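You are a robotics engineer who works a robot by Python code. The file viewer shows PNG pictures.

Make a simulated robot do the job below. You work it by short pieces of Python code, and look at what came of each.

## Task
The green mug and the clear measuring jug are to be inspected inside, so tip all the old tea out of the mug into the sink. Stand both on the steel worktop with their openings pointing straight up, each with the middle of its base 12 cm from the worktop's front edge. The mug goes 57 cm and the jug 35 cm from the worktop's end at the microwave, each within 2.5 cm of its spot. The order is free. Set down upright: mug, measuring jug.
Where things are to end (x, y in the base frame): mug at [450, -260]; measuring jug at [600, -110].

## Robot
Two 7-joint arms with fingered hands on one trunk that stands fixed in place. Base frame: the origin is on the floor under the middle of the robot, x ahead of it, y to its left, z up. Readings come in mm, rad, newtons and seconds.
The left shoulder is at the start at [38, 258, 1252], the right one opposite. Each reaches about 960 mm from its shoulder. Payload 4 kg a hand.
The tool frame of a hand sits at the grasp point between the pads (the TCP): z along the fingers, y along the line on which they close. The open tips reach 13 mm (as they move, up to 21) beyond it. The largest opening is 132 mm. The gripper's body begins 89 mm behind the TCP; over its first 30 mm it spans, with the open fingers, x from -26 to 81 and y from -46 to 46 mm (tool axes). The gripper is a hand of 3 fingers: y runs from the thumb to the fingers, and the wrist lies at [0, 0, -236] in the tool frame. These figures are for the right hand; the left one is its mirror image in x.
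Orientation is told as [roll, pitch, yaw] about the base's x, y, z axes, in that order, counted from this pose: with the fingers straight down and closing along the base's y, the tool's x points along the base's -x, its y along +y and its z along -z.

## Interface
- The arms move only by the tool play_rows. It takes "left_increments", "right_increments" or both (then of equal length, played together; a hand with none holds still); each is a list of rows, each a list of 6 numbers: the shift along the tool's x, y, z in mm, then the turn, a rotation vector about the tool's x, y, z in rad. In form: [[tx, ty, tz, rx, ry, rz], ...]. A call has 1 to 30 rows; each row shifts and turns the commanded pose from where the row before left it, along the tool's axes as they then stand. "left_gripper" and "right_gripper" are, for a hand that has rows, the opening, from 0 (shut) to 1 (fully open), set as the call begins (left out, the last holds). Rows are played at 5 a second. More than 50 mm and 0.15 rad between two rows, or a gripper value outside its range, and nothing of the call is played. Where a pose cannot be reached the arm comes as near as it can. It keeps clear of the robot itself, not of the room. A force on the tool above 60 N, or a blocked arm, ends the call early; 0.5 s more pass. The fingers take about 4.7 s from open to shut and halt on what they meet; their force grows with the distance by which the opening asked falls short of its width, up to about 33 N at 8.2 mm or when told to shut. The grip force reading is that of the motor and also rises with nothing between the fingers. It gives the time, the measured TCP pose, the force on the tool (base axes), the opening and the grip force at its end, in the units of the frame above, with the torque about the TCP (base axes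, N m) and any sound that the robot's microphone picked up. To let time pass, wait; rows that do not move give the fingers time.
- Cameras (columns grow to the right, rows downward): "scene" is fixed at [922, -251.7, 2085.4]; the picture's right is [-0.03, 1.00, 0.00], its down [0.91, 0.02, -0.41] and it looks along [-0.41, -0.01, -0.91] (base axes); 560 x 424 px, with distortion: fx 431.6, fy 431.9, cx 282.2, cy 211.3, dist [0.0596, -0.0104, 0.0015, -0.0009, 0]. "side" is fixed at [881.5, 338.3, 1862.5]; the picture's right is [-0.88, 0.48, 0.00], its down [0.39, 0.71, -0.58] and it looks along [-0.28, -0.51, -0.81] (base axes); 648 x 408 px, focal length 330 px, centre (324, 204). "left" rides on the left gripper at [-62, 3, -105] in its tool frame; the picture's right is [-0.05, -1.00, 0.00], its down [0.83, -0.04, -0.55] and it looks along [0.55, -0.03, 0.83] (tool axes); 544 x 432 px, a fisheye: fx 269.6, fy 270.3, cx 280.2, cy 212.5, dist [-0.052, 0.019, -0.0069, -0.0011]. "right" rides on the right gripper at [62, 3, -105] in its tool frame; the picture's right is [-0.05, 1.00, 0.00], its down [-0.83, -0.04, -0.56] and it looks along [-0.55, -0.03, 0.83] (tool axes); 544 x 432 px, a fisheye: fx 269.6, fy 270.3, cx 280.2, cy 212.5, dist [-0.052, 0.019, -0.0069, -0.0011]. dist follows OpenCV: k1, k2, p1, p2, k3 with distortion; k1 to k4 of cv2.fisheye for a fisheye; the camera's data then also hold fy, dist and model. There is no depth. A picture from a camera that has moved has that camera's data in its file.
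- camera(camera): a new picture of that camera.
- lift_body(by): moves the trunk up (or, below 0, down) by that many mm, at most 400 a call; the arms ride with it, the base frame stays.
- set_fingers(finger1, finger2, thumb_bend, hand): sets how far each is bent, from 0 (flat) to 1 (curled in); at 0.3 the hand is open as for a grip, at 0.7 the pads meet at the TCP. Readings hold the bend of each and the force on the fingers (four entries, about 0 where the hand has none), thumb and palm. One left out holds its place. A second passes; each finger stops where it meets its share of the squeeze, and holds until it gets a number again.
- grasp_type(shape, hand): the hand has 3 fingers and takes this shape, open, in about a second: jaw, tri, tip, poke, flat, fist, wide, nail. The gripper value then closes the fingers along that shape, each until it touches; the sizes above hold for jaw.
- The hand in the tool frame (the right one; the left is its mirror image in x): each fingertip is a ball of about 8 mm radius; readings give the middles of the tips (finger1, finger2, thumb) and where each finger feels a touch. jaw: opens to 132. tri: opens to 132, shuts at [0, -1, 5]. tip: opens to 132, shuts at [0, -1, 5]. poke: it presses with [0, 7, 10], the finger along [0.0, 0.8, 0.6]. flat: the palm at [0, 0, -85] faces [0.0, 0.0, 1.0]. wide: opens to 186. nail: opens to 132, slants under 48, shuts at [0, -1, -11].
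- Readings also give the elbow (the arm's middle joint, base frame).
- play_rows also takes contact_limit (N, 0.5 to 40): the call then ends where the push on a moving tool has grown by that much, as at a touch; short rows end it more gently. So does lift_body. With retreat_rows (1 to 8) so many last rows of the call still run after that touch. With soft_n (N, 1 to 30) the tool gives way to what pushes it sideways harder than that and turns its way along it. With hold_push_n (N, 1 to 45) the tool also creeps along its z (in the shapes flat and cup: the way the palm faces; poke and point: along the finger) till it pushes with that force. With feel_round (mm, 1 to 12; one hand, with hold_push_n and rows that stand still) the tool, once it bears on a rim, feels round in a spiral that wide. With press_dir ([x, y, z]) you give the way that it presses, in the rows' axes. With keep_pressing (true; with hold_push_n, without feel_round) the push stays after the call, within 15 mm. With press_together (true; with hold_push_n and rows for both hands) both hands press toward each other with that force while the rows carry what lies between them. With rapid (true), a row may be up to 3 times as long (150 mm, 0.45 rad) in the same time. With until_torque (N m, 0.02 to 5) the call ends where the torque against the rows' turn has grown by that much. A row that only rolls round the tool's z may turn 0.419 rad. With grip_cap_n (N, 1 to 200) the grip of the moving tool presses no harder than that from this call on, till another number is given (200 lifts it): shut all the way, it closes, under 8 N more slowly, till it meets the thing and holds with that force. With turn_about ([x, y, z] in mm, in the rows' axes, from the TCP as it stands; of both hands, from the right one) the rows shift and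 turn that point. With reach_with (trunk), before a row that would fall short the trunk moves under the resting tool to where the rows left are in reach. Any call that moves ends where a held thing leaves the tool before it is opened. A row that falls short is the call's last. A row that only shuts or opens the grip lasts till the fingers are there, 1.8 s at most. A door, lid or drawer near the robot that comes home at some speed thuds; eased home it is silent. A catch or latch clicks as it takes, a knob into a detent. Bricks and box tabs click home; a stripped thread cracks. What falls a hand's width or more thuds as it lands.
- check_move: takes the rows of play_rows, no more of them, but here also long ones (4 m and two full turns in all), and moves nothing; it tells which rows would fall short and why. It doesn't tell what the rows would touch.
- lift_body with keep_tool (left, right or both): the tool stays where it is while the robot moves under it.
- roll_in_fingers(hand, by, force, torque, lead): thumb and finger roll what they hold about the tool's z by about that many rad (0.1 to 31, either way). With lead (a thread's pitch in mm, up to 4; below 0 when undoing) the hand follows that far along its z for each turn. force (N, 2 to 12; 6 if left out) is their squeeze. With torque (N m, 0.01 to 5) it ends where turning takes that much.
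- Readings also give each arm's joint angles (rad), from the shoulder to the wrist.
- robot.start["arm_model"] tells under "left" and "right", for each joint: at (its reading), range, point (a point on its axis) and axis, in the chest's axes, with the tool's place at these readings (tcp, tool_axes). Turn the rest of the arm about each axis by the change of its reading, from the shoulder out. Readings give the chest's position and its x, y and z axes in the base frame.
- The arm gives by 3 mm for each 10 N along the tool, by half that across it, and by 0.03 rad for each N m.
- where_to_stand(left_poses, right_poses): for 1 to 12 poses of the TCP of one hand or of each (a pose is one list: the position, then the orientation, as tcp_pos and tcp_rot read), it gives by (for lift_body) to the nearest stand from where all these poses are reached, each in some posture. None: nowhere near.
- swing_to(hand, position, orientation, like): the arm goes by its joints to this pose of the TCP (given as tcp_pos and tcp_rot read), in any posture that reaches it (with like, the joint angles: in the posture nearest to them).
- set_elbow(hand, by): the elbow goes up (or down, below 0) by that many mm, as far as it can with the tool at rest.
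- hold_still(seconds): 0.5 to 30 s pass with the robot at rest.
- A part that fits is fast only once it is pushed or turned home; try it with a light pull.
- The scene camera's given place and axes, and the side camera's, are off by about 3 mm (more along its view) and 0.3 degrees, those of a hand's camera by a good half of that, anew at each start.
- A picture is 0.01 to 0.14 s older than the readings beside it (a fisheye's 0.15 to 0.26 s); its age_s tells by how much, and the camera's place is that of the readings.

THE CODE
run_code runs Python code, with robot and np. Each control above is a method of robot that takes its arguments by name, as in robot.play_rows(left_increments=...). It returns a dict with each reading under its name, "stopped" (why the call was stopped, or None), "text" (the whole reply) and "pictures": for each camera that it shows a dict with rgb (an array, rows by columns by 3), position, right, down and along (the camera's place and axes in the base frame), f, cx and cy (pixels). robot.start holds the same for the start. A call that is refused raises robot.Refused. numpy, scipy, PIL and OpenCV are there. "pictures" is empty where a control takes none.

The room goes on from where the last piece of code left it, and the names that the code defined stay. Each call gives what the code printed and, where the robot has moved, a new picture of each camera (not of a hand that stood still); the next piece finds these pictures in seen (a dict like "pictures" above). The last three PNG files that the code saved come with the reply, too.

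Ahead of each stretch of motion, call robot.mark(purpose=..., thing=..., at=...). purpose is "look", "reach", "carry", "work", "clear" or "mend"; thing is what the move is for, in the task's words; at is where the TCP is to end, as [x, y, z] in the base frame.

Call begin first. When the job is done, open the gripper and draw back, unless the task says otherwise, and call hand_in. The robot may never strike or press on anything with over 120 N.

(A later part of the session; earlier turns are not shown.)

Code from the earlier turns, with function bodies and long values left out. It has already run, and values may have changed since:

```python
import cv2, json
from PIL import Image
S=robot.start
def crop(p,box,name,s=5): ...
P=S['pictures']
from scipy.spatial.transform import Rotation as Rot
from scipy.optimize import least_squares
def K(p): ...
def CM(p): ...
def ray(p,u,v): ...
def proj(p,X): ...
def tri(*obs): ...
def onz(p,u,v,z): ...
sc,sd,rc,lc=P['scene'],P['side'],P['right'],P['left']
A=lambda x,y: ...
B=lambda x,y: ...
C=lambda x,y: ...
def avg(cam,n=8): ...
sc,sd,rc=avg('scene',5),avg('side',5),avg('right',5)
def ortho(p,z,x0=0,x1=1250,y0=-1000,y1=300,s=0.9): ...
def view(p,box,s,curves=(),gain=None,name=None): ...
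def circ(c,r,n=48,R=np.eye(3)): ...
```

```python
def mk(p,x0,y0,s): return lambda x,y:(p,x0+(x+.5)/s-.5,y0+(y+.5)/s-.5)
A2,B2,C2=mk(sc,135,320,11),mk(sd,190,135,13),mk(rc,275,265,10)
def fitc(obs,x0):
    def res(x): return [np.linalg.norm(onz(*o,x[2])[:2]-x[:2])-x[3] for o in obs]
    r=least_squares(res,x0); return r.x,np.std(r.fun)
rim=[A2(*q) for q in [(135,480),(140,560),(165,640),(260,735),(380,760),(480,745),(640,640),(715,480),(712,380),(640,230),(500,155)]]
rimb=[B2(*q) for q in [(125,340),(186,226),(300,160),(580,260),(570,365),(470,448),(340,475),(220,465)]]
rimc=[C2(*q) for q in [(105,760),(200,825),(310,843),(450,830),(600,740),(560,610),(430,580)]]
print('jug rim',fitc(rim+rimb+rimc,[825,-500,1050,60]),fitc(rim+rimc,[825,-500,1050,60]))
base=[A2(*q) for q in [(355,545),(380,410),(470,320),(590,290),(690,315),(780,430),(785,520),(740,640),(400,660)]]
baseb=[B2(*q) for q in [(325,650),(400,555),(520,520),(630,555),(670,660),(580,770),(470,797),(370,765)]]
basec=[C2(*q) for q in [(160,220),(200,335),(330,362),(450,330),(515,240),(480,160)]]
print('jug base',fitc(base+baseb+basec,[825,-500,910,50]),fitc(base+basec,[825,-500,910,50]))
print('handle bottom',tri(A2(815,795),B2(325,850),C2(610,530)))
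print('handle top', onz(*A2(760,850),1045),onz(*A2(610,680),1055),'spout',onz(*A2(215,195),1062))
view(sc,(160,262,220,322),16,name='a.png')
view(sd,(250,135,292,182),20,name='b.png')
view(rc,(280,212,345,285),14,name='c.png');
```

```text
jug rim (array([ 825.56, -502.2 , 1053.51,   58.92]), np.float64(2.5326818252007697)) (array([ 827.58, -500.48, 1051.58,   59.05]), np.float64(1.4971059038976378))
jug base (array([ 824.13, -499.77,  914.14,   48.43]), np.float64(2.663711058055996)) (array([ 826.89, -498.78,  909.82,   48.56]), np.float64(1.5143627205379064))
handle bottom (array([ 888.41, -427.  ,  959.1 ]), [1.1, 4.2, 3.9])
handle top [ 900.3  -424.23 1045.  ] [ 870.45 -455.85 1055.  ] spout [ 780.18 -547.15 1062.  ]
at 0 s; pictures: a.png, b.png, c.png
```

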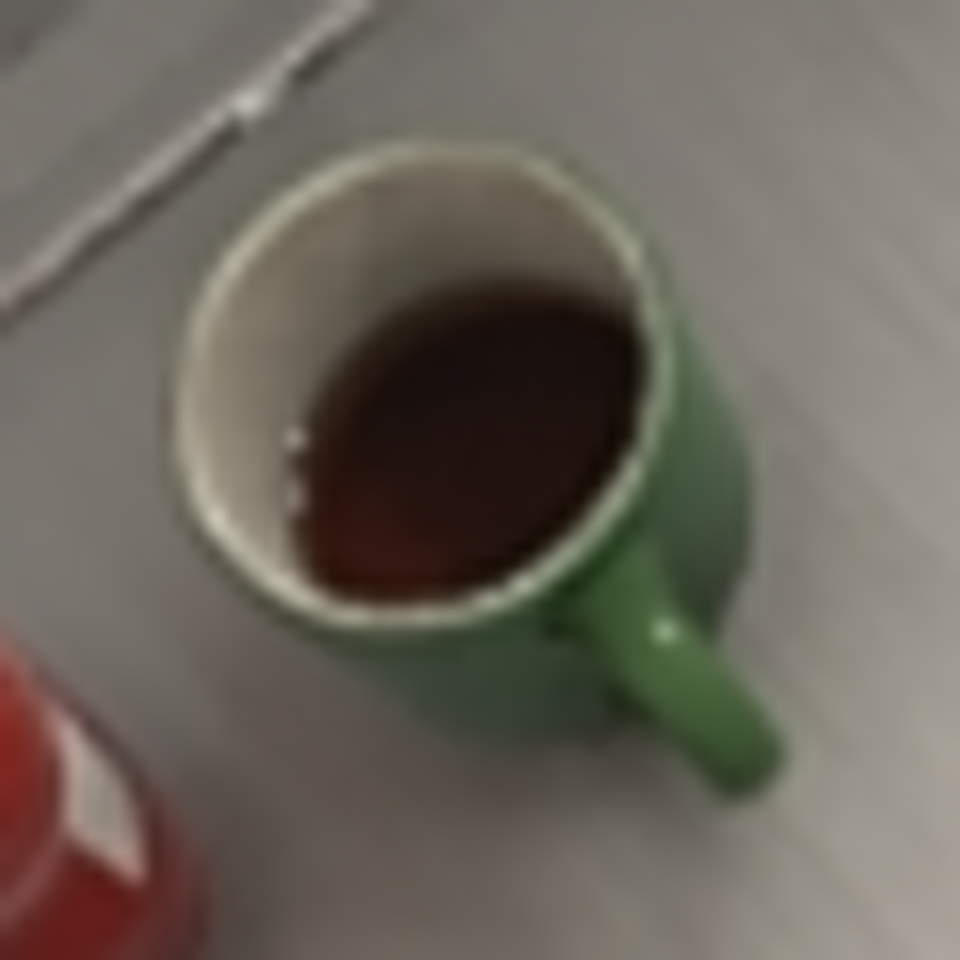

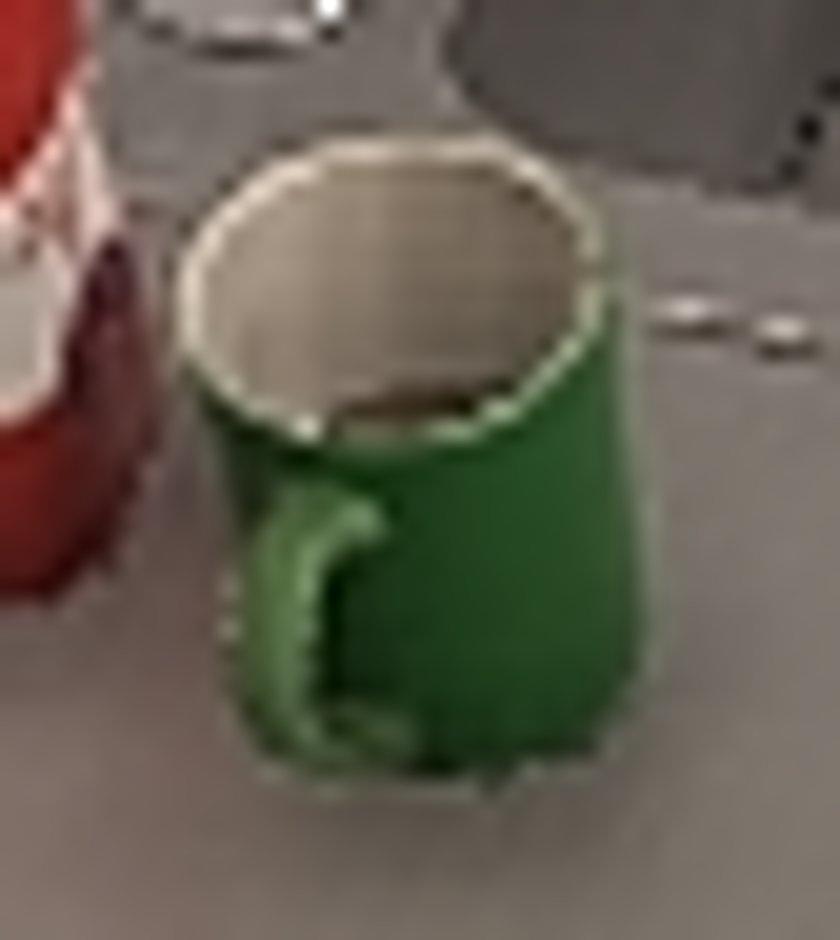

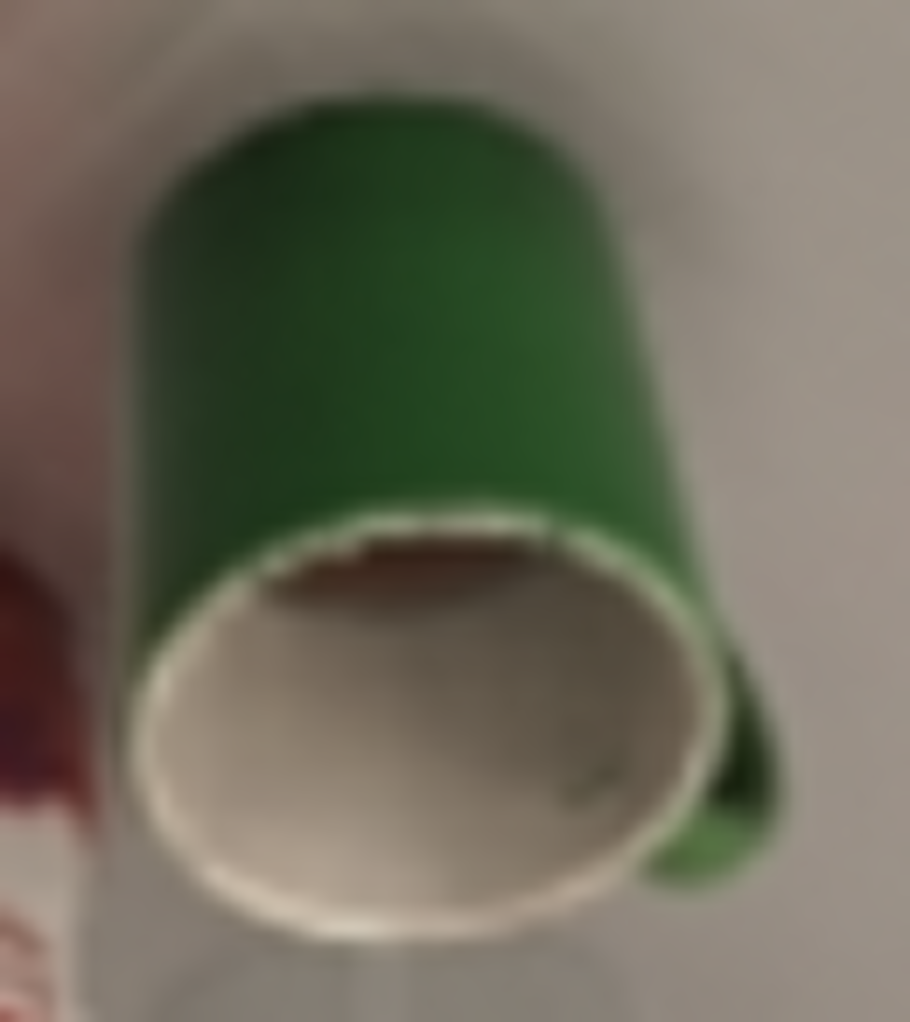

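```python
A3,B3,C3=mk(sc,160,262,16),mk(sd,250,135,20),mk(rc,280,212,14)
ra=[A3(*q) for q in [(185,420),(240,245),(440,148),(610,225),(662,370),(610,505),(490,603),(390,620),(220,525)]]
rb=[B3(*q) for q in [(188,300),(250,200),(400,148),(540,172),(598,280),(545,375),(450,432),(310,425)]]
rcc=[C3(*q) for q in [(140,750),(200,620),(340,540),(470,520),(620,560),(715,700),(650,845),(500,920),(350,930),(220,875)]]
print('mug rim',fitc(ra+rb+rcc,[640,-505,1000,38]),fitc(ra+rcc,[640,-505,1000,38]))
print('mug handle',tri(A3(745,770),B3(270,640),C3(720,820)), onz(*A3(745,770),960),onz(*A3(665,632),990))
print('mug base front',onz(*C3(385,97),910))
SB=mk(sc,0,0,2.5); DB=mk(sd,0,0,2.5)
print('tap tip',tri(SB(283,390),DB(792,170),(rc,120,124)))
print('tap top',tri(SB(140,358),DB(725,72),(rc,35,215)))
print('tap base',tri(SB(207,582),DB(694,262),(rc,135,168)))
mc=np.array([644.5,-504.]); jc=np.array([827.,-499.5])
cur=[circ([*mc,910],35),circ([*mc,925],39),circ([*mc,1003],38.5),circ([*mc,950],35),circ([*jc,910],48.5),circ([*jc,1052],59)]
bc=np.array([700,-585.]); cur+=[np.array([[*bc,z] for z in range(910,1135,5)])]
view(sc,(115,255,235,405),7,cur,name='a.png');view(sd,(190,100,300,210),9,cur,name='b.png');view(rc,(240,205,355,365),7,cur,name='c.png');
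```

```text
mug rim (array([ 642.16, -505.94, 1005.84,   37.43]), np.float64(2.1596892049061185)) (array([ 644.05, -504.81, 1002.36,   37.68]), np.float64(0.6804046001663726))
mug handle (array([ 692.92, -457.88,  977.84]), [8.9, 7.3, 3.7]) [ 695.38 -454.19  960.  ] [ 680.14 -463.66  990.  ]
mug base front [ 607.2  -504.81  910.  ]
tap tip (array([ 338.8 , -703.08, 1125.41]), [2.4, 3.9, 3.3])
tap top (array([ 384.54, -789.92, 1231.58]), [8.8, 25.5, 22.4])
tap base (array([ 470.27, -842.22,  909.73]), [1.5, 2.2, 1.5])
at 0 s; pictures: a.png, b.png, c.png
```

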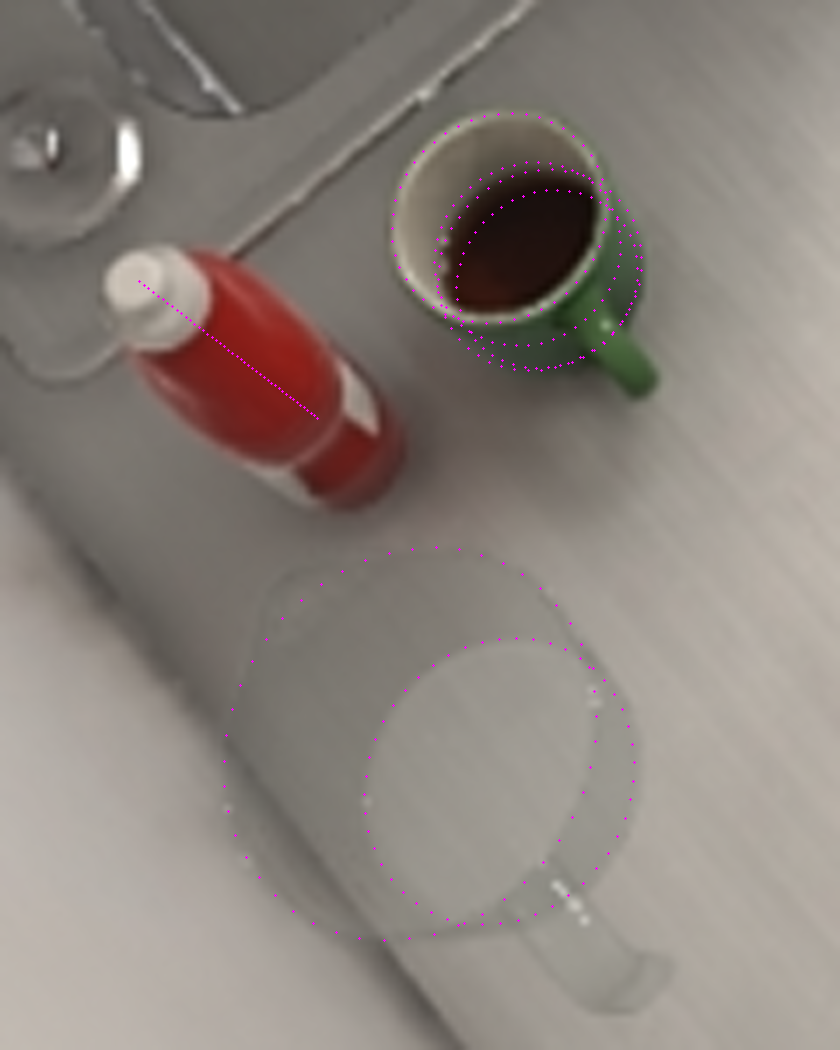

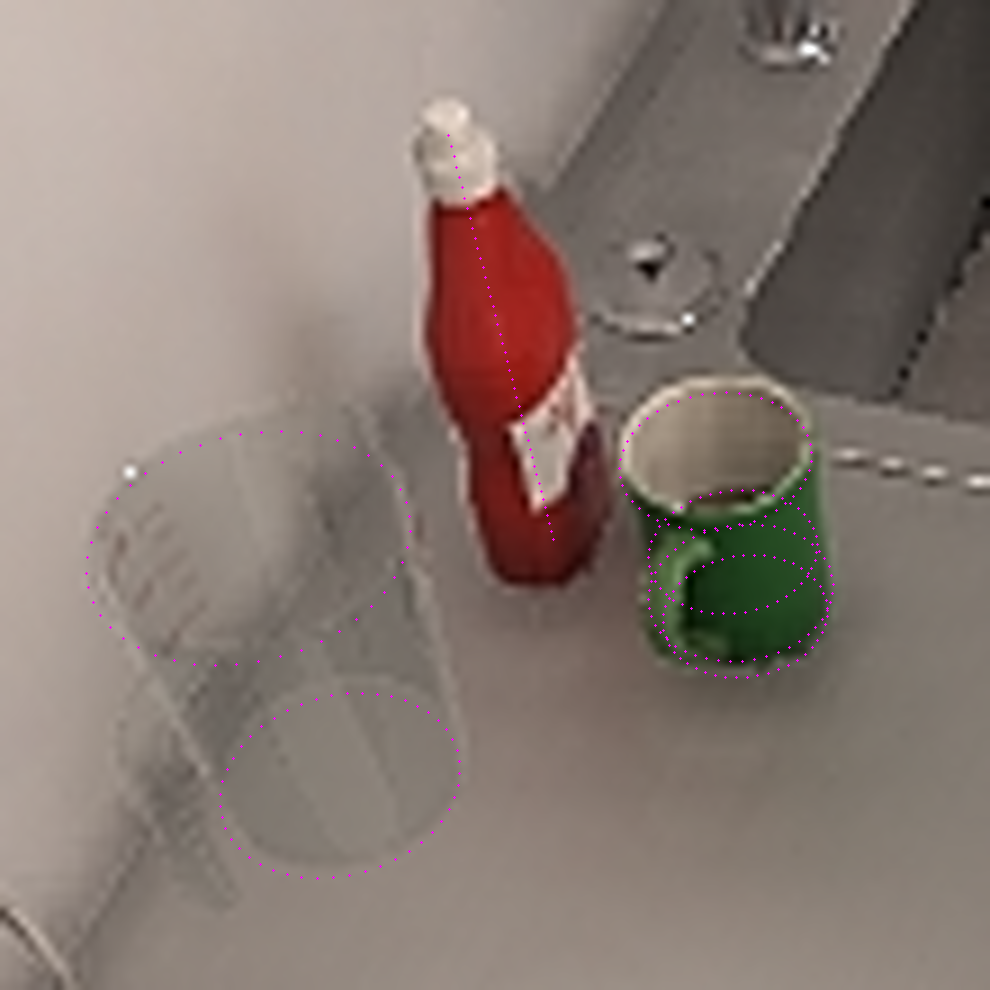

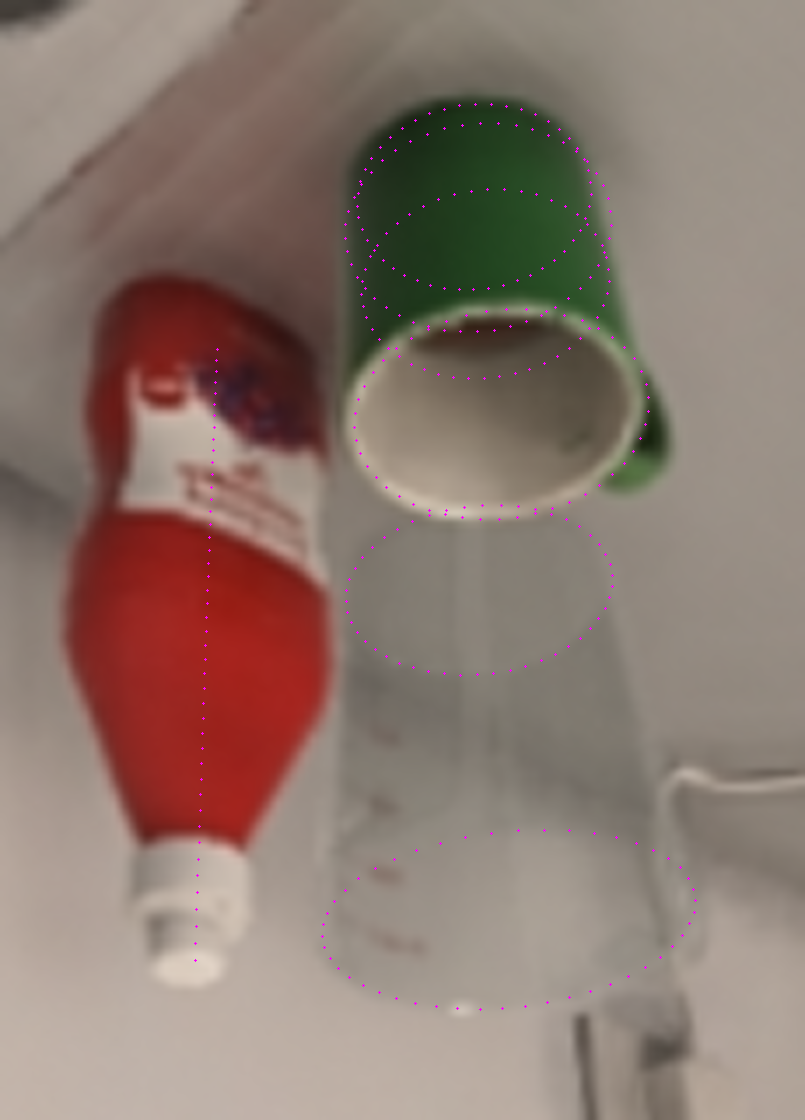

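```python
R0=np.diag([-1.,1,-1])
def rpy2R(r): return Rot.from_euler('xyz',r).as_matrix()@R0
def R2rpy(R): return Rot.from_matrix(R@R0.T).as_euler('xyz')
pr=np.array(S['right_tcp_pos']);Rr=rpy2R(S['right_tcp_rot'])
def toolplane(u,v,x):
    o,d=ray(rc,u,v); o=Rr.T@(o-pr); d=Rr.T@d; return o+d*(x-o[0])/d[0]
for n,(u,v,x) in dict(ttip=(139,198,0),tj3=(122,208,9),tj2=(113,251,10),tbase=(140,365,5),f1tip=(420,164,12),f1j3=(440,173,21),f1j2=(457,214,22),f1base=(425,345,17),f2tip=(412,203,-12)).items(): print(n,toolplane(u,v,x))
U=np.array([1,1,0])/2**.5; W=np.array([1,-1,0])/2**.5
uw=lambda X:(round(X@U,1),round(X@W,1),round(X[2],1))
print('socket corners',[uw(tri(DB(*a),(rc,*b))[0]) for a,b in [((447,416),(324,378)),((466,445),(323,349))]])
for q in [(130,440),(350,760),(520,985)]: print('wall line',uw(onz(*A2(*q),910)))
for q in [(60,445),(160,510),(800,835),(940,910)]: print('wall line rc',uw(onz(*C(*q),910)))
print('back corner',uw(onz(*DB(350,757),910)),'front corner',uw(onz(sc,472.5,350,910)),uw(onz(sd,344,366,910)))
view(sd,(370,70,460,200),8,name='a.png');view(sc,(320,60,440,190),8,name='b.png');view(rc,(0,0,544,432),2,name='c.png');
```

```text
ttip [  0.   -73.67   6.71]
tj3 [  9.   -67.66 -17.58]
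tj2 [ 10.   -54.77 -47.24]
tbase [  5.   -31.5  -83.42]
f1tip [12.   70.95  5.99]
f1j3 [ 21.    64.1  -22.47]
f1j2 [ 22.    53.56 -51.09]
f1base [ 17.    29.44 -84.94]
f2tip [-12.    72.2    8.31]
socket corners [(np.float64(334.5), np.float64(998.2), np.float64(1113.3)), (np.float64(327.0), np.float64(995.3), np.float64(1039.7))]
wall line (np.float64(149.9), np.float64(1001.1), np.float64(910.0))
wall line (np.float64(240.2), np.float64(1005.3), np.float64(910.0))
wall line (np.float64(303.1), np.float64(1005.5), np.float64(910.0))
wall line rc (np.float64(30.8), np.float64(995.9), np.float64(910.0))
wall line rc (np.float64(81.4), np.float64(998.0), np.float64(910.0))
wall line rc (np.float64(494.3), np.float64(987.2), np.float64(910.0))
wall line rc (np.float64(653.4), np.float64(993.5), np.float64(910.0))
back corner (np.float64(698.6), np.float64(992.9), np.float64(910.0)) front corner (np.float64(708.1), np.float64(376.6), np.float64(910.0)) (np.float64(696.6), np.float64(377.4), np.float64(910.0))
at 0 s; pictures: a.png, b.png, c.png
```

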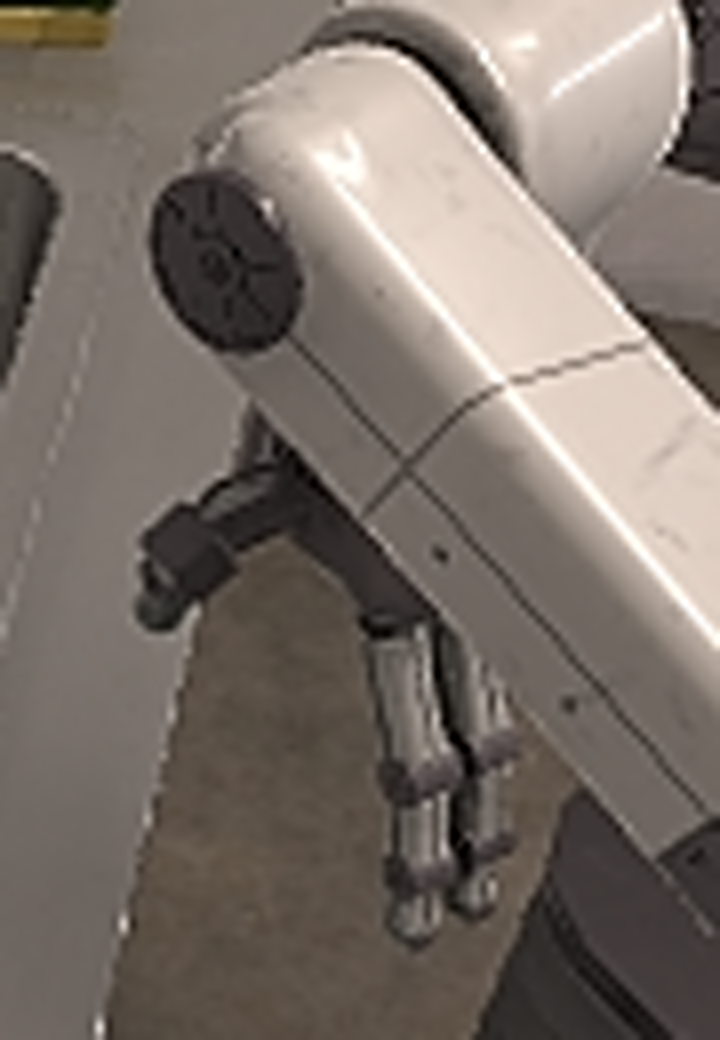

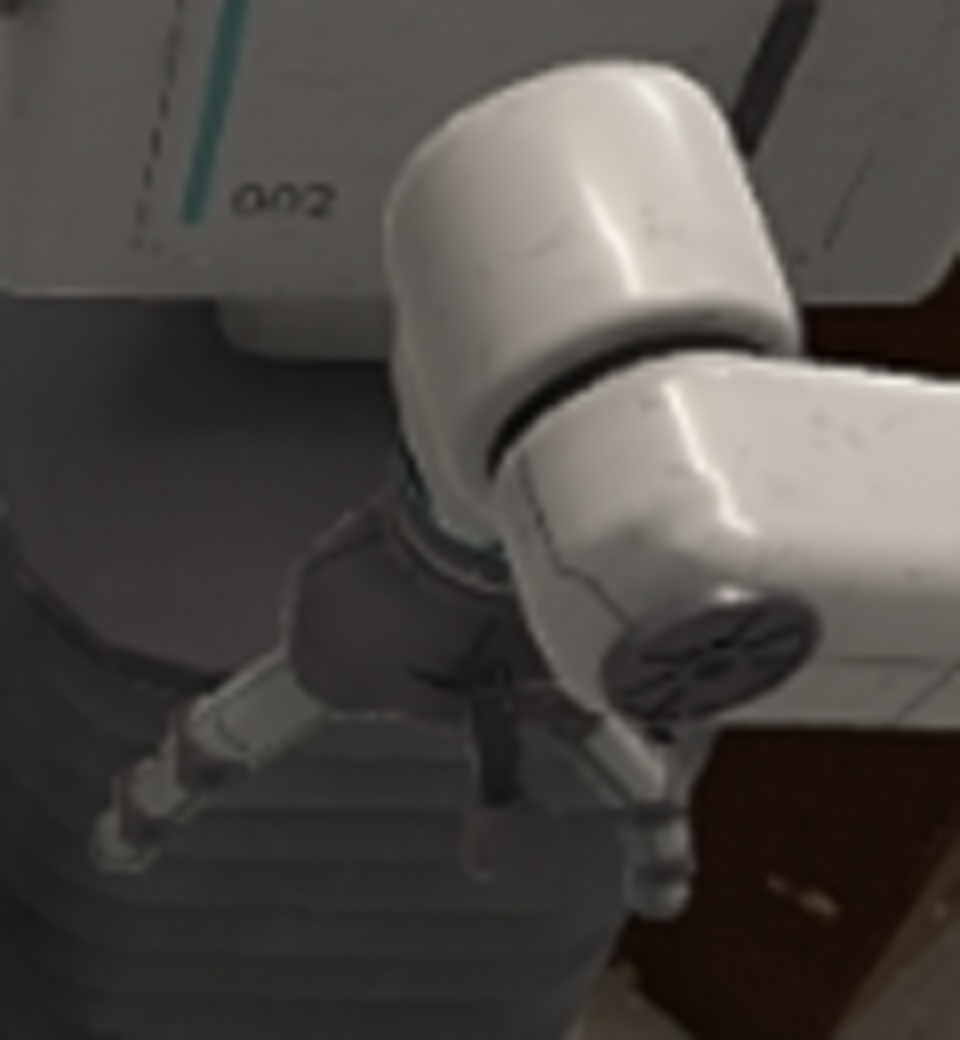

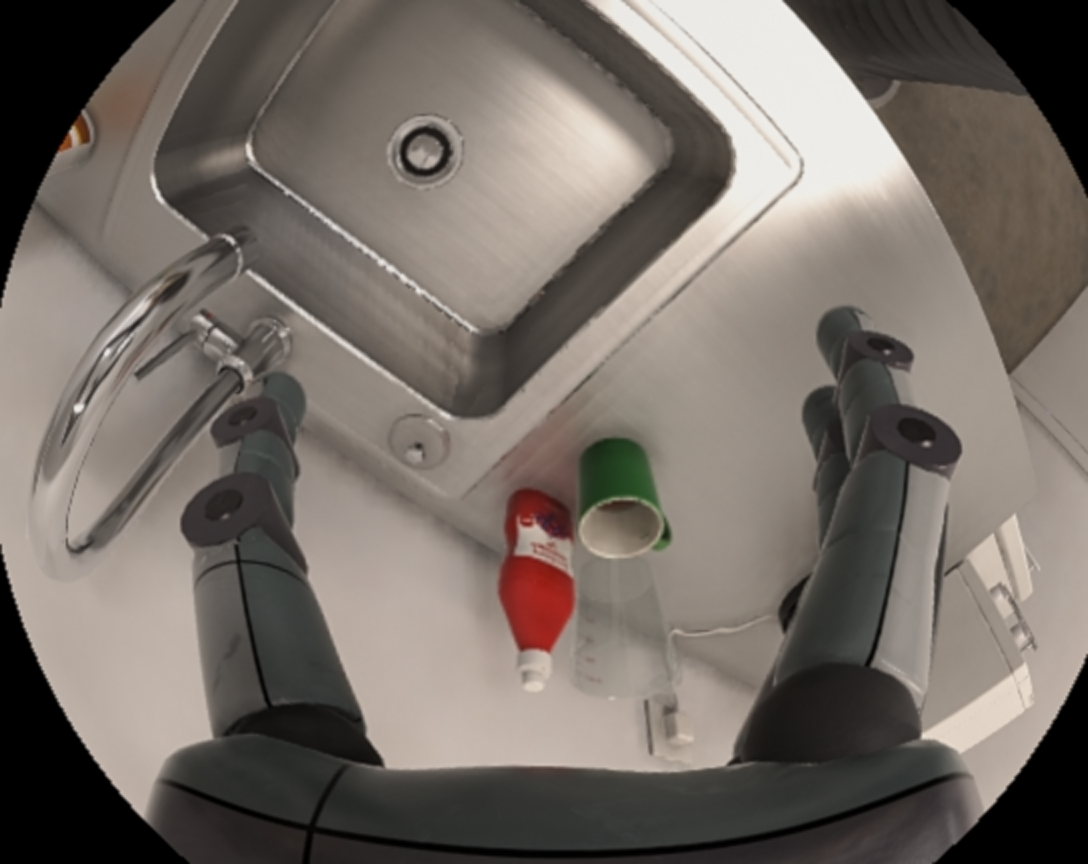

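```python
from scipy.spatial.transform import Slerp
from scipy.interpolate import PchipInterpolator, CubicSpline
d2r=np.pi/180
def HR(az,pitch,roll=0):
    # hand pointing at azimuth az, pitched down; roll 0 = camera underneath
    return Rot.from_euler('z',az*d2r).as_matrix()@Rot.from_euler('y',-(90-pitch)*d2r).as_matrix()@R0@Rot.from_euler('z',roll*d2r).as_matrix()
AM=S['arm_model']['right']
def FK(q,st):
    Rc=np.array(st['chest axes']).T; pc=np.array(st['chest position'])
    R=Rc.copy(); t=pc.copy(); pts=[];ax=[]
    for i in range(7):
        p=np.array(AM['point'][i]); a=np.array(AM['axis'][i]); a=a/np.linalg.norm(a)
        pts.append(R@p+t); ax.append(R@a)
        Ri=Rot.from_rotvec(a*(q[i]-AM['at'][i])).as_matrix()
        t=t+R@(p-Ri@p); R=R@Ri
    return R@np.array(AM['tcp'])+t, R@np.array(AM['tool_axes']).T, np.array(pts), np.array(ax)
print(FK(S['right_joint angles'],S)[:2])
lo,hi=np.array(AM['range']).T
def IK(q,p,R,st):
    q=np.array(q,float)
    for _ in range(30):
        P_,R_,pts,ax=FK(q,st)
        e=np.r_[(p-P_)/300,Rot.from_matrix(R@R_.T).as_rotvec()]
        if np.linalg.norm(e)<1e-4: break
        J=np.r_[np.cross(ax,P_-pts).T/300,ax.T]
        q=np.clip(q+J.T@np.linalg.solve(J@J.T+1e-4*np.eye(6),e),lo,hi)
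    return q,np.linalg.norm(e),pts
def pose(st): return np.array(st['right_tcp_pos'],float),rpy2R(st['right_tcp_rot'])
def rows_of(p0,Rs0,poses):
    rows=[];p,R=p0,Rs0
    for p1,R1 in poses:
        rows.append([*map(float,R.T@(p1-p)),*map(float,Rot.from_matrix(R.T@R1).as_rotvec())]); p,R=p1,R1
    return rows
def sim(q,poses,st,every=3):
    for i,(p,R) in enumerate(poses):
        q,e,pts=IK(q,p,R,st)
        if i%every==every-1 or i==len(poses)-1: print(i,p.round(),q,round(e,3),'elb',pts[3].round(),'wr',pts[5].round())
    return q
def path(keys,n,ts=None,ease=True):
    # keys: [x,y,z,az,pitch,roll]
    keys=np.array(keys,float)
    if ts is None:
        d=np.diff(keys,axis=0); ts=np.r_[0,np.cumsum(np.hypot(np.linalg.norm(d[:,:3],axis=1),3*np.linalg.norm(d[:,3:],axis=1)))]
    ts=np.array(ts,float)/ts[-1]; f=PchipInterpolator(ts,keys); s=np.linspace(0,1,n+1)[1:]
    if ease: s=s-0.75*np.sin(2*np.pi*s)/(2*np.pi)
    return [(k[:3],HR(*k[3:])) for k in f(s)]
for roll in (0,180,-180):
    print('roll',roll)
    ps=path([[*pr,0,90,0],[540,-490,1020,-8,28,roll],[641,-505,962,-8,28,roll]],30,ease=False)
    q=sim(S['right_joint angles'],ps,S,6)
    print(robot.check_move(right_increments=rows_of(pr,Rr,ps))['text'])
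```

```text
(array([ 356.18, -543.69, 1249.47]), array([[-1., -0.,  0.],
       [-0.,  1., -0.],
       [-0., -0., -1.]]))
roll 0
5 [ 391. -518. 1179.] [ 1.07  2.14 -0.83  2.04 -1.24  1.17  1.66] 0.0 elb [ -85. -557. 1361.] wr [ 286. -512. 1390.]
11 [ 437. -500. 1116.] [ 1.1   2.16 -1.08  2.22 -1.61  0.62  1.96] 0.0 elb [ -93. -557. 1351.] wr [ 266. -482. 1278.]
17 [ 494. -492. 1059.] [ 1.17  1.94 -1.25  2.23 -2.35  0.53  2.57] 0.0 elb [ -40. -586. 1305.] wr [ 293. -465. 1181.]
23 [ 557. -491. 1007.] [ 1.21  1.7  -1.37  2.08 -2.67  0.56  2.79] 0.0 elb [  31. -599. 1263.] wr [ 351. -462. 1118.]
29 [ 641. -505.  962.] [ 1.2   1.44 -1.39  1.76 -2.69  0.49  2.75] 0.0 elb [ 109. -591. 1224.] wr [ 434. -476. 1073.]
every row is in reach
right fingertips at the last pose, as now bent (base frame): [[650.0, -430.0, 950.0], [661.0, -431.0, 971.0], [634.0, -578.0, 961.0]]
roll 180
5 [ 370. -516. 1206.] [ 0.94  2.28 -0.74  2.04 -1.07  1.15  2.82] 0.0 elb [-101. -530. 1404.] wr [ 272. -510. 1421.]
11 [ 405. -498. 1155.] [ 0.56  2.57 -0.99  2.4  -0.23  0.15  3.  ] 0.18 elb [ -69. -465. 1501.] wr [ 254. -476. 1305.]
17 [ 457. -491. 1098.] [ 0.84  2.19 -1.27  2.48  0.09 -0.4   3.  ] 0.0 elb [ -73. -552. 1386.] wr [ 263. -467. 1229.]
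23 [ 523. -490. 1035.] [ 1.82  1.87 -2.22  2.29  0.02 -0.61  3.  ] 0.002 elb [ -32. -591. 1221.] wr [ 317. -461. 1147.]
29 [ 641. -505.  962.] [ 0.3   1.35 -0.69  1.84 -0.04 -0.53  3.  ] 0.079 elb [  84. -585. 1166.] wr [ 434. -476. 1073.]
right hand would fall short: row 9, 10, 11, 12, 13, 14, 15, 27, 28, 29, 30 (row 9: joint 2, 7 at its end (1 is at the shoulder); short by 6.0 mm and 0.105 rad; another posture of the arm reaches the last pose; with reach_with the robot looks for a place from which the rows are in reach)
right fingertips at the last pose, as now bent (base frame): [[641.0, -578.0, 972.0], [630.0, -577.0, 950.0], [655.0, -430.0, 961.0]]
roll -180
5 [ 370. -516. 1206.] [ 1.22  2.1  -0.83  2.03 -1.26  1.36  0.43] 0.0 elb [ -88. -564. 1335.] wr [ 272. -510. 1421.]
11 [ 405. -498. 1155.] [ 1.4   2.18 -1.16  2.25 -1.51  0.89 -0.38] 0.0 elb [-124. -553. 1307.] wr [ 243. -482. 1327.]
17 [ 457. -491. 1098.] [ 1.35  2.08 -1.32  2.28 -2.02  0.58 -0.61] 0.0 elb [ -90. -570. 1301.] wr [ 263. -467. 1229.]
23 [ 523. -490. 1035.] [ 1.37  1.82 -1.48  2.18 -2.55  0.56 -0.45] 0.0 elb [ -12. -595. 1270.] wr [ 317. -461. 1147.]
29 [ 641. -505.  962.] [ 1.35  1.44 -1.55  1.76 -2.7   0.49 -0.36] 0.0 elb [ 111. -591. 1230.] wr [ 434. -476. 1073.]
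every row is in reach
right fingertips at the last pose, as now bent (base frame): [[641.0, -578.0, 972.0], [629.0, -577.0, 950.0], [655.0, -430.0, 961.0]]
at 0 s; pictures: scene, side
```

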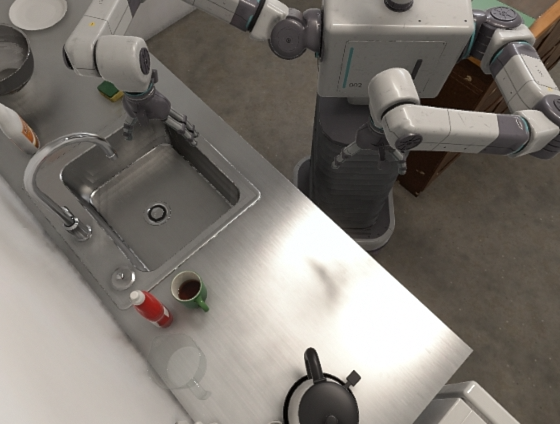

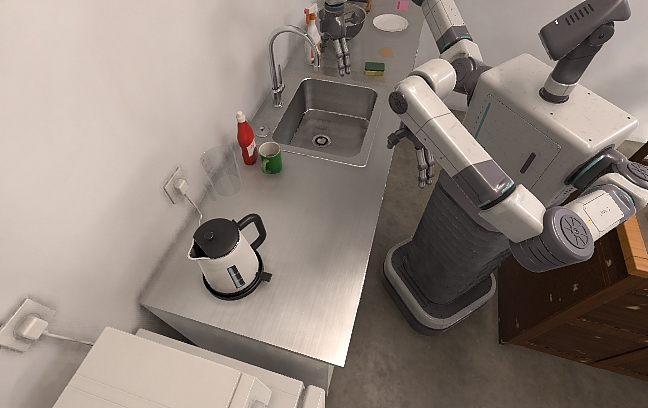

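```python
def XY(u,w): return list((u*U+w*W)[:2])
def kp(keys): return [(np.array(k[:3],float),HR(*k[3:])) for k in keys]
def dense(keys,m=6):
    out=[]
    for a,b in zip(keys[:-1],keys[1:]):
        for s in np.linspace(0,1,m+1)[1:]: out.append(np.array(a,float)*(1-s)+np.array(b,float)*s)
    return kp(out)
def job(r0,sg):
    pu=-220 if sg<0 else -140
    return [[*pr,0,90,0],[440,-500,1120,-4,55,r0/2],[540,-490,1000,-8,28,r0],[641,-505,962,-8,28,r0],[620,-503,1005,-8,28,r0],
      [*XY(pu,700),1005,-35,28,r0],[*XY(pu,700),1000,-35,22,r0+sg*70],[*XY(pu,700),1020,-35,15,r0+sg*140],[*XY(pu,700),1005,-35,22,r0+sg*70],[*XY(pu,700),1005,-35,28,r0],
      [440,-450,1005,0,28,r0],[448,-262,990,25,28,r0],[448,-262,962,25,28,r0],[390,-290,1060,25,28,r0],
      [560,-420,1060,-5,24,r0],[720,-457,990,-22,22,r0],[825,-499,975,-22,22,r0],[780,-460,1010,-18,22,r0],[600,-110,1010,20,22,r0],[600,-110,975,20,22,r0],[520,-140,1080,20,22,r0]]
for r0,sg in ((0,-1),(-180,1),(-180,-1)):
    ks=job(r0,sg); print('=====',r0,sg)
    sim(S['right_joint angles'],dense(ks),S,6)
    print(robot.check_move(right_increments=rows_of(pr,Rr,kp(ks[1:])))['text'])
```

```text
1073.]
23 [ 620. -503. 1005.] [ 1.06  1.54 -1.18  1.86 -2.56  0.53  2.64] 0.0 elb [  80. -597. 1239.] wr [ 413. -474. 1116.]
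29 [ 339. -651. 1005.] [ 1.43  2.32 -1.71  2.33 -2.84  0.59  3.  ] 0.0 elb [-164. -529. 1295.] wr [ 168. -531. 1116.]
35 [ 339. -651. 1000.] [ 1.87  2.48 -1.99  2.31 -2.86  0.56  1.44] 0.001 elb [-204. -489. 1185.] wr [ 160. -525. 1089.]
41 [ 339. -651. 1020.] [ 2.05  2.57 -2.06  2.33 -2.86  0.49  0.06] 0.124 elb [-204. -467. 1135.] wr [ 168. -514. 1089.]
47 [ 339. -651. 1005.] [ 2.01  2.57 -2.03  2.3  -2.72  0.56  1.18] 0.006 elb [-208. -467. 1145.] wr [ 161. -525. 1094.]
53 [ 339. -651. 1005.] [ 2.07  2.57 -2.    2.27 -2.49  0.67  2.19] 0.003 elb [-201. -467. 1131.] wr [ 169. -531. 1116.]
59 [ 440. -450. 1005.] [ 1.97  2.2  -2.12  2.32 -2.3   0.45  2.02] 0.0 elb [-125. -549. 1181.] wr [ 231. -450. 1116.]
65 [ 448. -262.  990.] [ 2.15  1.84 -2.42  2.41 -2.44  0.4   2.14] 0.0 elb [ -13. -591. 1197.] wr [ 259. -350. 1101.]
71 [ 448. -262.  962.] [ 2.22  1.82 -2.57  2.39 -2.6   0.37  2.26] 0.0 elb [  -4. -591. 1193.] wr [ 259. -350. 1073.]
77 [ 390. -290. 1060.] [ 1.6   2.13 -1.84  2.51 -1.81  0.29  1.57] 0.061 elb [-114. -563. 1253.] wr [ 205. -387. 1168.]
83 [ 560. -420. 1060.] [ 2.15  1.7  -2.16  2.23 -2.64  0.72  2.69] 0.0 elb [  32. -598. 1229.] wr [ 345. -401. 1156.]
89 [ 720. -457.  990.] [ 1.29  1.13 -1.39  1.66 -2.86  0.91  3.  ] 0.076 elb [ 203. -552. 1195.] wr [ 515. -371. 1081.]
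95 [ 825. -499.  975.] [ 1.42  0.86 -1.53  1.1  -2.83  0.63  2.94] 0.0 elb [ 277. -496. 1196.] wr [ 622. -417. 1063.]
101 [ 780. -460. 1010.] [ 1.46  1.02 -1.53  1.43 -2.81  0.74  2.92] 0.0 elb [ 240. -531. 1213.] wr [ 572. -392. 1098.]
107 [ 600. -110. 1010.] [ 1.24  0.98 -1.39  2.13 -2.86  0.85  2.81] 0.065 elb [ 239. -522. 1171.] wr [ 391. -184. 1101.]
113 [ 600. -110.  975.] [ 0.57  0.82 -0.75  2.08 -2.86  0.8   2.35] 0.073 elb [ 176. -493. 1046.] wr [ 391. -184. 1067.]
119 [ 520. -140. 1080.] [ 0.53  1.04 -0.52  2.43 -2.7   1.    2.38] 0.0 elb [ 144. -544. 1097.] wr [ 314. -215. 1168.]
right hand would fall short: row 7, 8, 13, 15 (row 7: joint 2, 5 at its end (1 is at the shoulder); short by 9.0 mm and 0.611 rad; another posture of the arm reaches the last pose; with reach_with the robot looks for a place from which the rows are in reach)
right fingertips at the last pose, as now bent (base frame): [[495.0, -69.0, 1068.0], [503.0, -66.0, 1090.0], [549.0, -208.0, 1079.0]]
===== -180 1
5 [ 440. -500. 1120.] [ 1.1   2.03 -0.98  2.1  -1.48  0.93  0.26] 0.0 elb [ -59. -575. 1333.] wr [ 305. -491. 1314.]
11 [ 540. -490. 1000.] [ 0.99  1.74 -1.2   2.13 -2.76  0.55 -0.23] 0.0 elb [  24. -598. 1278.] wr [ 333. -461. 1111.]
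17 [ 641. -505.  962.] [ 1.    1.44 -1.18  1.76 -2.67  0.5  -0.44] 0.0 elb [ 105. -591. 1216.] wr [ 434. -476. 1073.]
23 [ 620. -503. 1005.] [ 1.04  1.54 -1.16  1.86 -2.55  0.53 -0.51] 0.0 elb [  80. -597. 1239.] wr [ 413. -474. 1116.]
29 [ 396. -594. 1005.] [ 1.18  2.07 -1.48  2.39 -2.86  0.86  0.11] 0.053 elb [ -80. -571. 1317.] wr [ 224. -471. 1117.]
35 [ 396. -594. 1000.] [ 2.33  2.57 -2.25  2.37 -2.86  0.8   0.42] 0.006 elb [-160. -464. 1067.] wr [ 217. -468. 1089.]
41 [ 396. -594. 1020.] [ 2.35  2.57 -2.26  2.4  -2.86  0.71  1.66] 0.174 elb [-157. -464. 1063.] wr [ 219. -454. 1098.]
47 [ 396. -594. 1005.] [ 2.3   2.53 -2.23  2.37 -2.86  0.81  0.47] 0.008 elb [-161. -474. 1079.] wr [ 216. -468. 1094.]
53 [ 396. -594. 1005.] [ 1.81  2.19 -1.93  2.37 -2.81  0.86 -0.31] 0.0 elb [-131. -552. 1215.] wr [ 225. -474. 1116.]
59 [ 440. -450. 1005.] [ 1.56  2.07 -1.79  2.37 -2.59  0.38 -0.62] 0.0 elb [ -95. -572. 1259.] wr [ 231. -450. 1116.]
65 [ 448. -262.  990.] [ 1.58  1.73 -1.87  2.45 -2.68  0.38 -0.63] 0.0 elb [  14. -598. 1245.] wr [ 259. -350. 1101.]
71 [ 448. -262.  962.] [ 1.67  1.69 -2.03  2.44 -2.86  0.39 -0.48] 0.014 elb [  27. -599. 1238.] wr [ 258. -350. 1073.]
77 [ 390. -290. 1060.] [ 1.24  2.09 -1.49  2.51 -1.98  0.17 -1.26] 0.09 elb [ -89. -568. 1313.] wr [ 208. -391. 1169.]
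83 [ 560. -420. 1060.] [ 1.83  1.67 -1.86  2.23 -2.66  0.71 -0.4 ] 0.0 elb [  36. -599. 1243.] wr [ 345. -401. 1156.]
89 [ 720. -457.  990.] [ 1.73  1.07 -1.96  1.65 -2.86  0.9   0.11] 0.029 elb [ 228. -543. 1255.] wr [ 516. -374. 1079.]
95 [ 825. -499.  975.] [ 1.66  0.8  -1.96  1.09 -2.76  0.6   0.04] 0.0 elb [ 296. -483. 1242.] wr [ 622. -417. 1064.]
101 [ 780. -460. 1010.] [ 1.77  0.96 -1.97  1.42 -2.78  0.71  0.01] 0.0 elb [ 258. -520. 1265.] wr [ 572. -392. 1099.]
107 [ 600. -110. 1010.] [ 1.48  0.96 -1.64  2.14 -2.86  0.85 -0.17] 0.094 elb [ 256. -518. 1212.] wr [ 389. -183. 1101.]
113 [ 600. -110.  975.] [ 0.67  0.87 -0.85  2.09 -2.86  0.8  -0.69] 0.095 elb [ 188. -502. 1066.] wr [ 390. -183. 1068.]
119 [ 520. -140. 1080.] [ 0.62  1.08 -0.61  2.43 -2.7   0.99 -0.7 ] 0.0 elb [ 150. -550. 1115.] wr [ 314. -215. 1169.]
right hand would fall short: row 7, 8, 13 (row 7: joint 2, 5 at its end (1 is at the shoulder); short by 12.0 mm and 0.82 rad; another posture of the arm reaches the last pose; with reach_with the robot looks for a place from which the rows are in reach)
right fingertips at the last pose, as now bent (base frame): [[554.0, -205.0, 1090.0], [545.0, -208.0, 1068.0], [498.0, -66.0, 1079.0]]
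===== -180 -1
5 [ 440. -500. 1120.] [ 1.1   2.03 -0.98  2.1  -1.48  0.93  0.26] 0.0 elb [ -59. -575. 1333.] wr [ 305. -491. 1314.]
11 [ 540. -490. 1000.] [ 0.99  1.74 -1.2   2.13 -2.76  0.55 -0.23] 0.0 elb [  24. -598. 1278.] wr [ 333. -461. 1111.]
17 [ 641. -505.  962.] [ 1.    1.44 -1.18  1.76 -2.67  0.5  -0.44] 0.0 elb [ 105. -591. 1216.] wr [ 434. -476. 1073.]
23 [ 620. -503. 1005.] [ 1.04  1.54 -1.16  1.86 -2.55  0.53 -0.51] 0.0 elb [  80. -597. 1239.] wr [ 413. -474. 1116.]
29 [ 339. -651. 1005.] [ 1.39  2.31 -1.68  2.33 -2.86  0.59 -0.1 ] 0.002 elb [-160. -531. 1303.] wr [ 168. -531. 1116.]
35 [ 339. -651. 1000.] [ 1.87  2.48 -1.99  2.32 -2.86  0.56 -1.7 ] 0.001 elb [-204. -488. 1185.] wr [ 160. -525. 1089.]
41 [ 339. -651. 1020.] [ 2.02  2.57 -2.05  2.34 -2.86  0.5  -3.  ] 0.121 elb [-207. -467. 1142.] wr [ 164. -513. 1089.]
47 [ 339. -651. 1005.] [ 2.01  2.57 -2.03  2.3  -2.72  0.56 -1.96] 0.006 elb [-208. -467. 1145.] wr [ 161. -525. 1094.]
53 [ 339. -651. 1005.] [ 2.07  2.57 -2.    2.27 -2.49  0.67 -0.96] 0.003 elb [-201. -467. 1131.] wr [ 169. -531. 1116.]
59 [ 440. -450. 1005.] [ 1.97  2.2  -2.12  2.32 -2.3   0.45 -1.12] 0.0 elb [-125. -549. 1181.] wr [ 231. -450. 1116.]
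65 [ 448. -262.  990.] [ 2.15  1.84 -2.42  2.41 -2.44  0.4  -1.  ] 0.0 elb [ -13. -591. 1197.] wr [ 259. -350. 1101.]
71 [ 448. -262.  962.] [ 2.22  1.82 -2.57  2.39 -2.6   0.37 -0.88] 0.0 elb [  -4. -592. 1193.] wr [ 259. -350. 1073.]
77 [ 390. -290. 1060.] [ 1.6   2.13 -1.84  2.51 -1.81  0.29 -1.57] 0.061 elb [-114. -563. 1252.] wr [ 205. -387. 1168.]
83 [ 560. -420. 1060.] [ 2.15  1.7  -2.16  2.23 -2.64  0.72 -0.45] 0.0 elb [  32. -598. 1229.] wr [ 345. -401. 1156.]
89 [ 720. -457.  990.] [ 1.91  1.   -2.2   1.65 -2.86  0.88  0.24] 0.0 elb [ 242. -530. 1286.] wr [ 517. -375. 1079.]
95 [ 825. -499.  975.] [ 1.77  0.74 -2.18  1.09 -2.73  0.58  0.18] 0.0 elb [ 307. -469. 1264.] wr [ 622. -417. 1064.]
101 [ 780. -460. 1010.] [ 1.91  0.89 -2.2   1.42 -2.77  0.69  0.15] 0.0 elb [ 269. -507. 1293.] wr [ 572. -392. 1099.]
107 [ 600. -110. 1010.] [ 1.57  0.94 -1.74  2.14 -2.86  0.86 -0.1 ] 0.107 elb [ 263. -515. 1229.] wr [ 389. -182. 1101.]
113 [ 600. -110.  975.] [ 0.71  0.88 -0.9   2.09 -2.86  0.81 -0.65] 0.103 elb [ 193. -505. 1074.] wr [ 390. -183. 1068.]
119 [ 520. -140. 1080.] [ 0.65  1.1  -0.64  2.43 -2.7   0.98 -0.68] 0.0 elb [ 152. -552. 1121.] wr [ 314. -215. 1169.]
right hand would fall short: row 7, 8, 13, 15 (row 7: joint 2, 5 at its end (1 is at the shoulder); short by 9.0 mm and 0.611 rad; another posture of the arm reaches the last pose; with reach_with the robot looks for a place from which the rows are in reach)
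right fingertips at the last pose, as now bent (base frame): [[554.0, -205.0, 1090.0], [545.0, -208.0, 1068.0], [498.0, -66.0, 1079.0]]
at 0 s; pictures: scene, side
```

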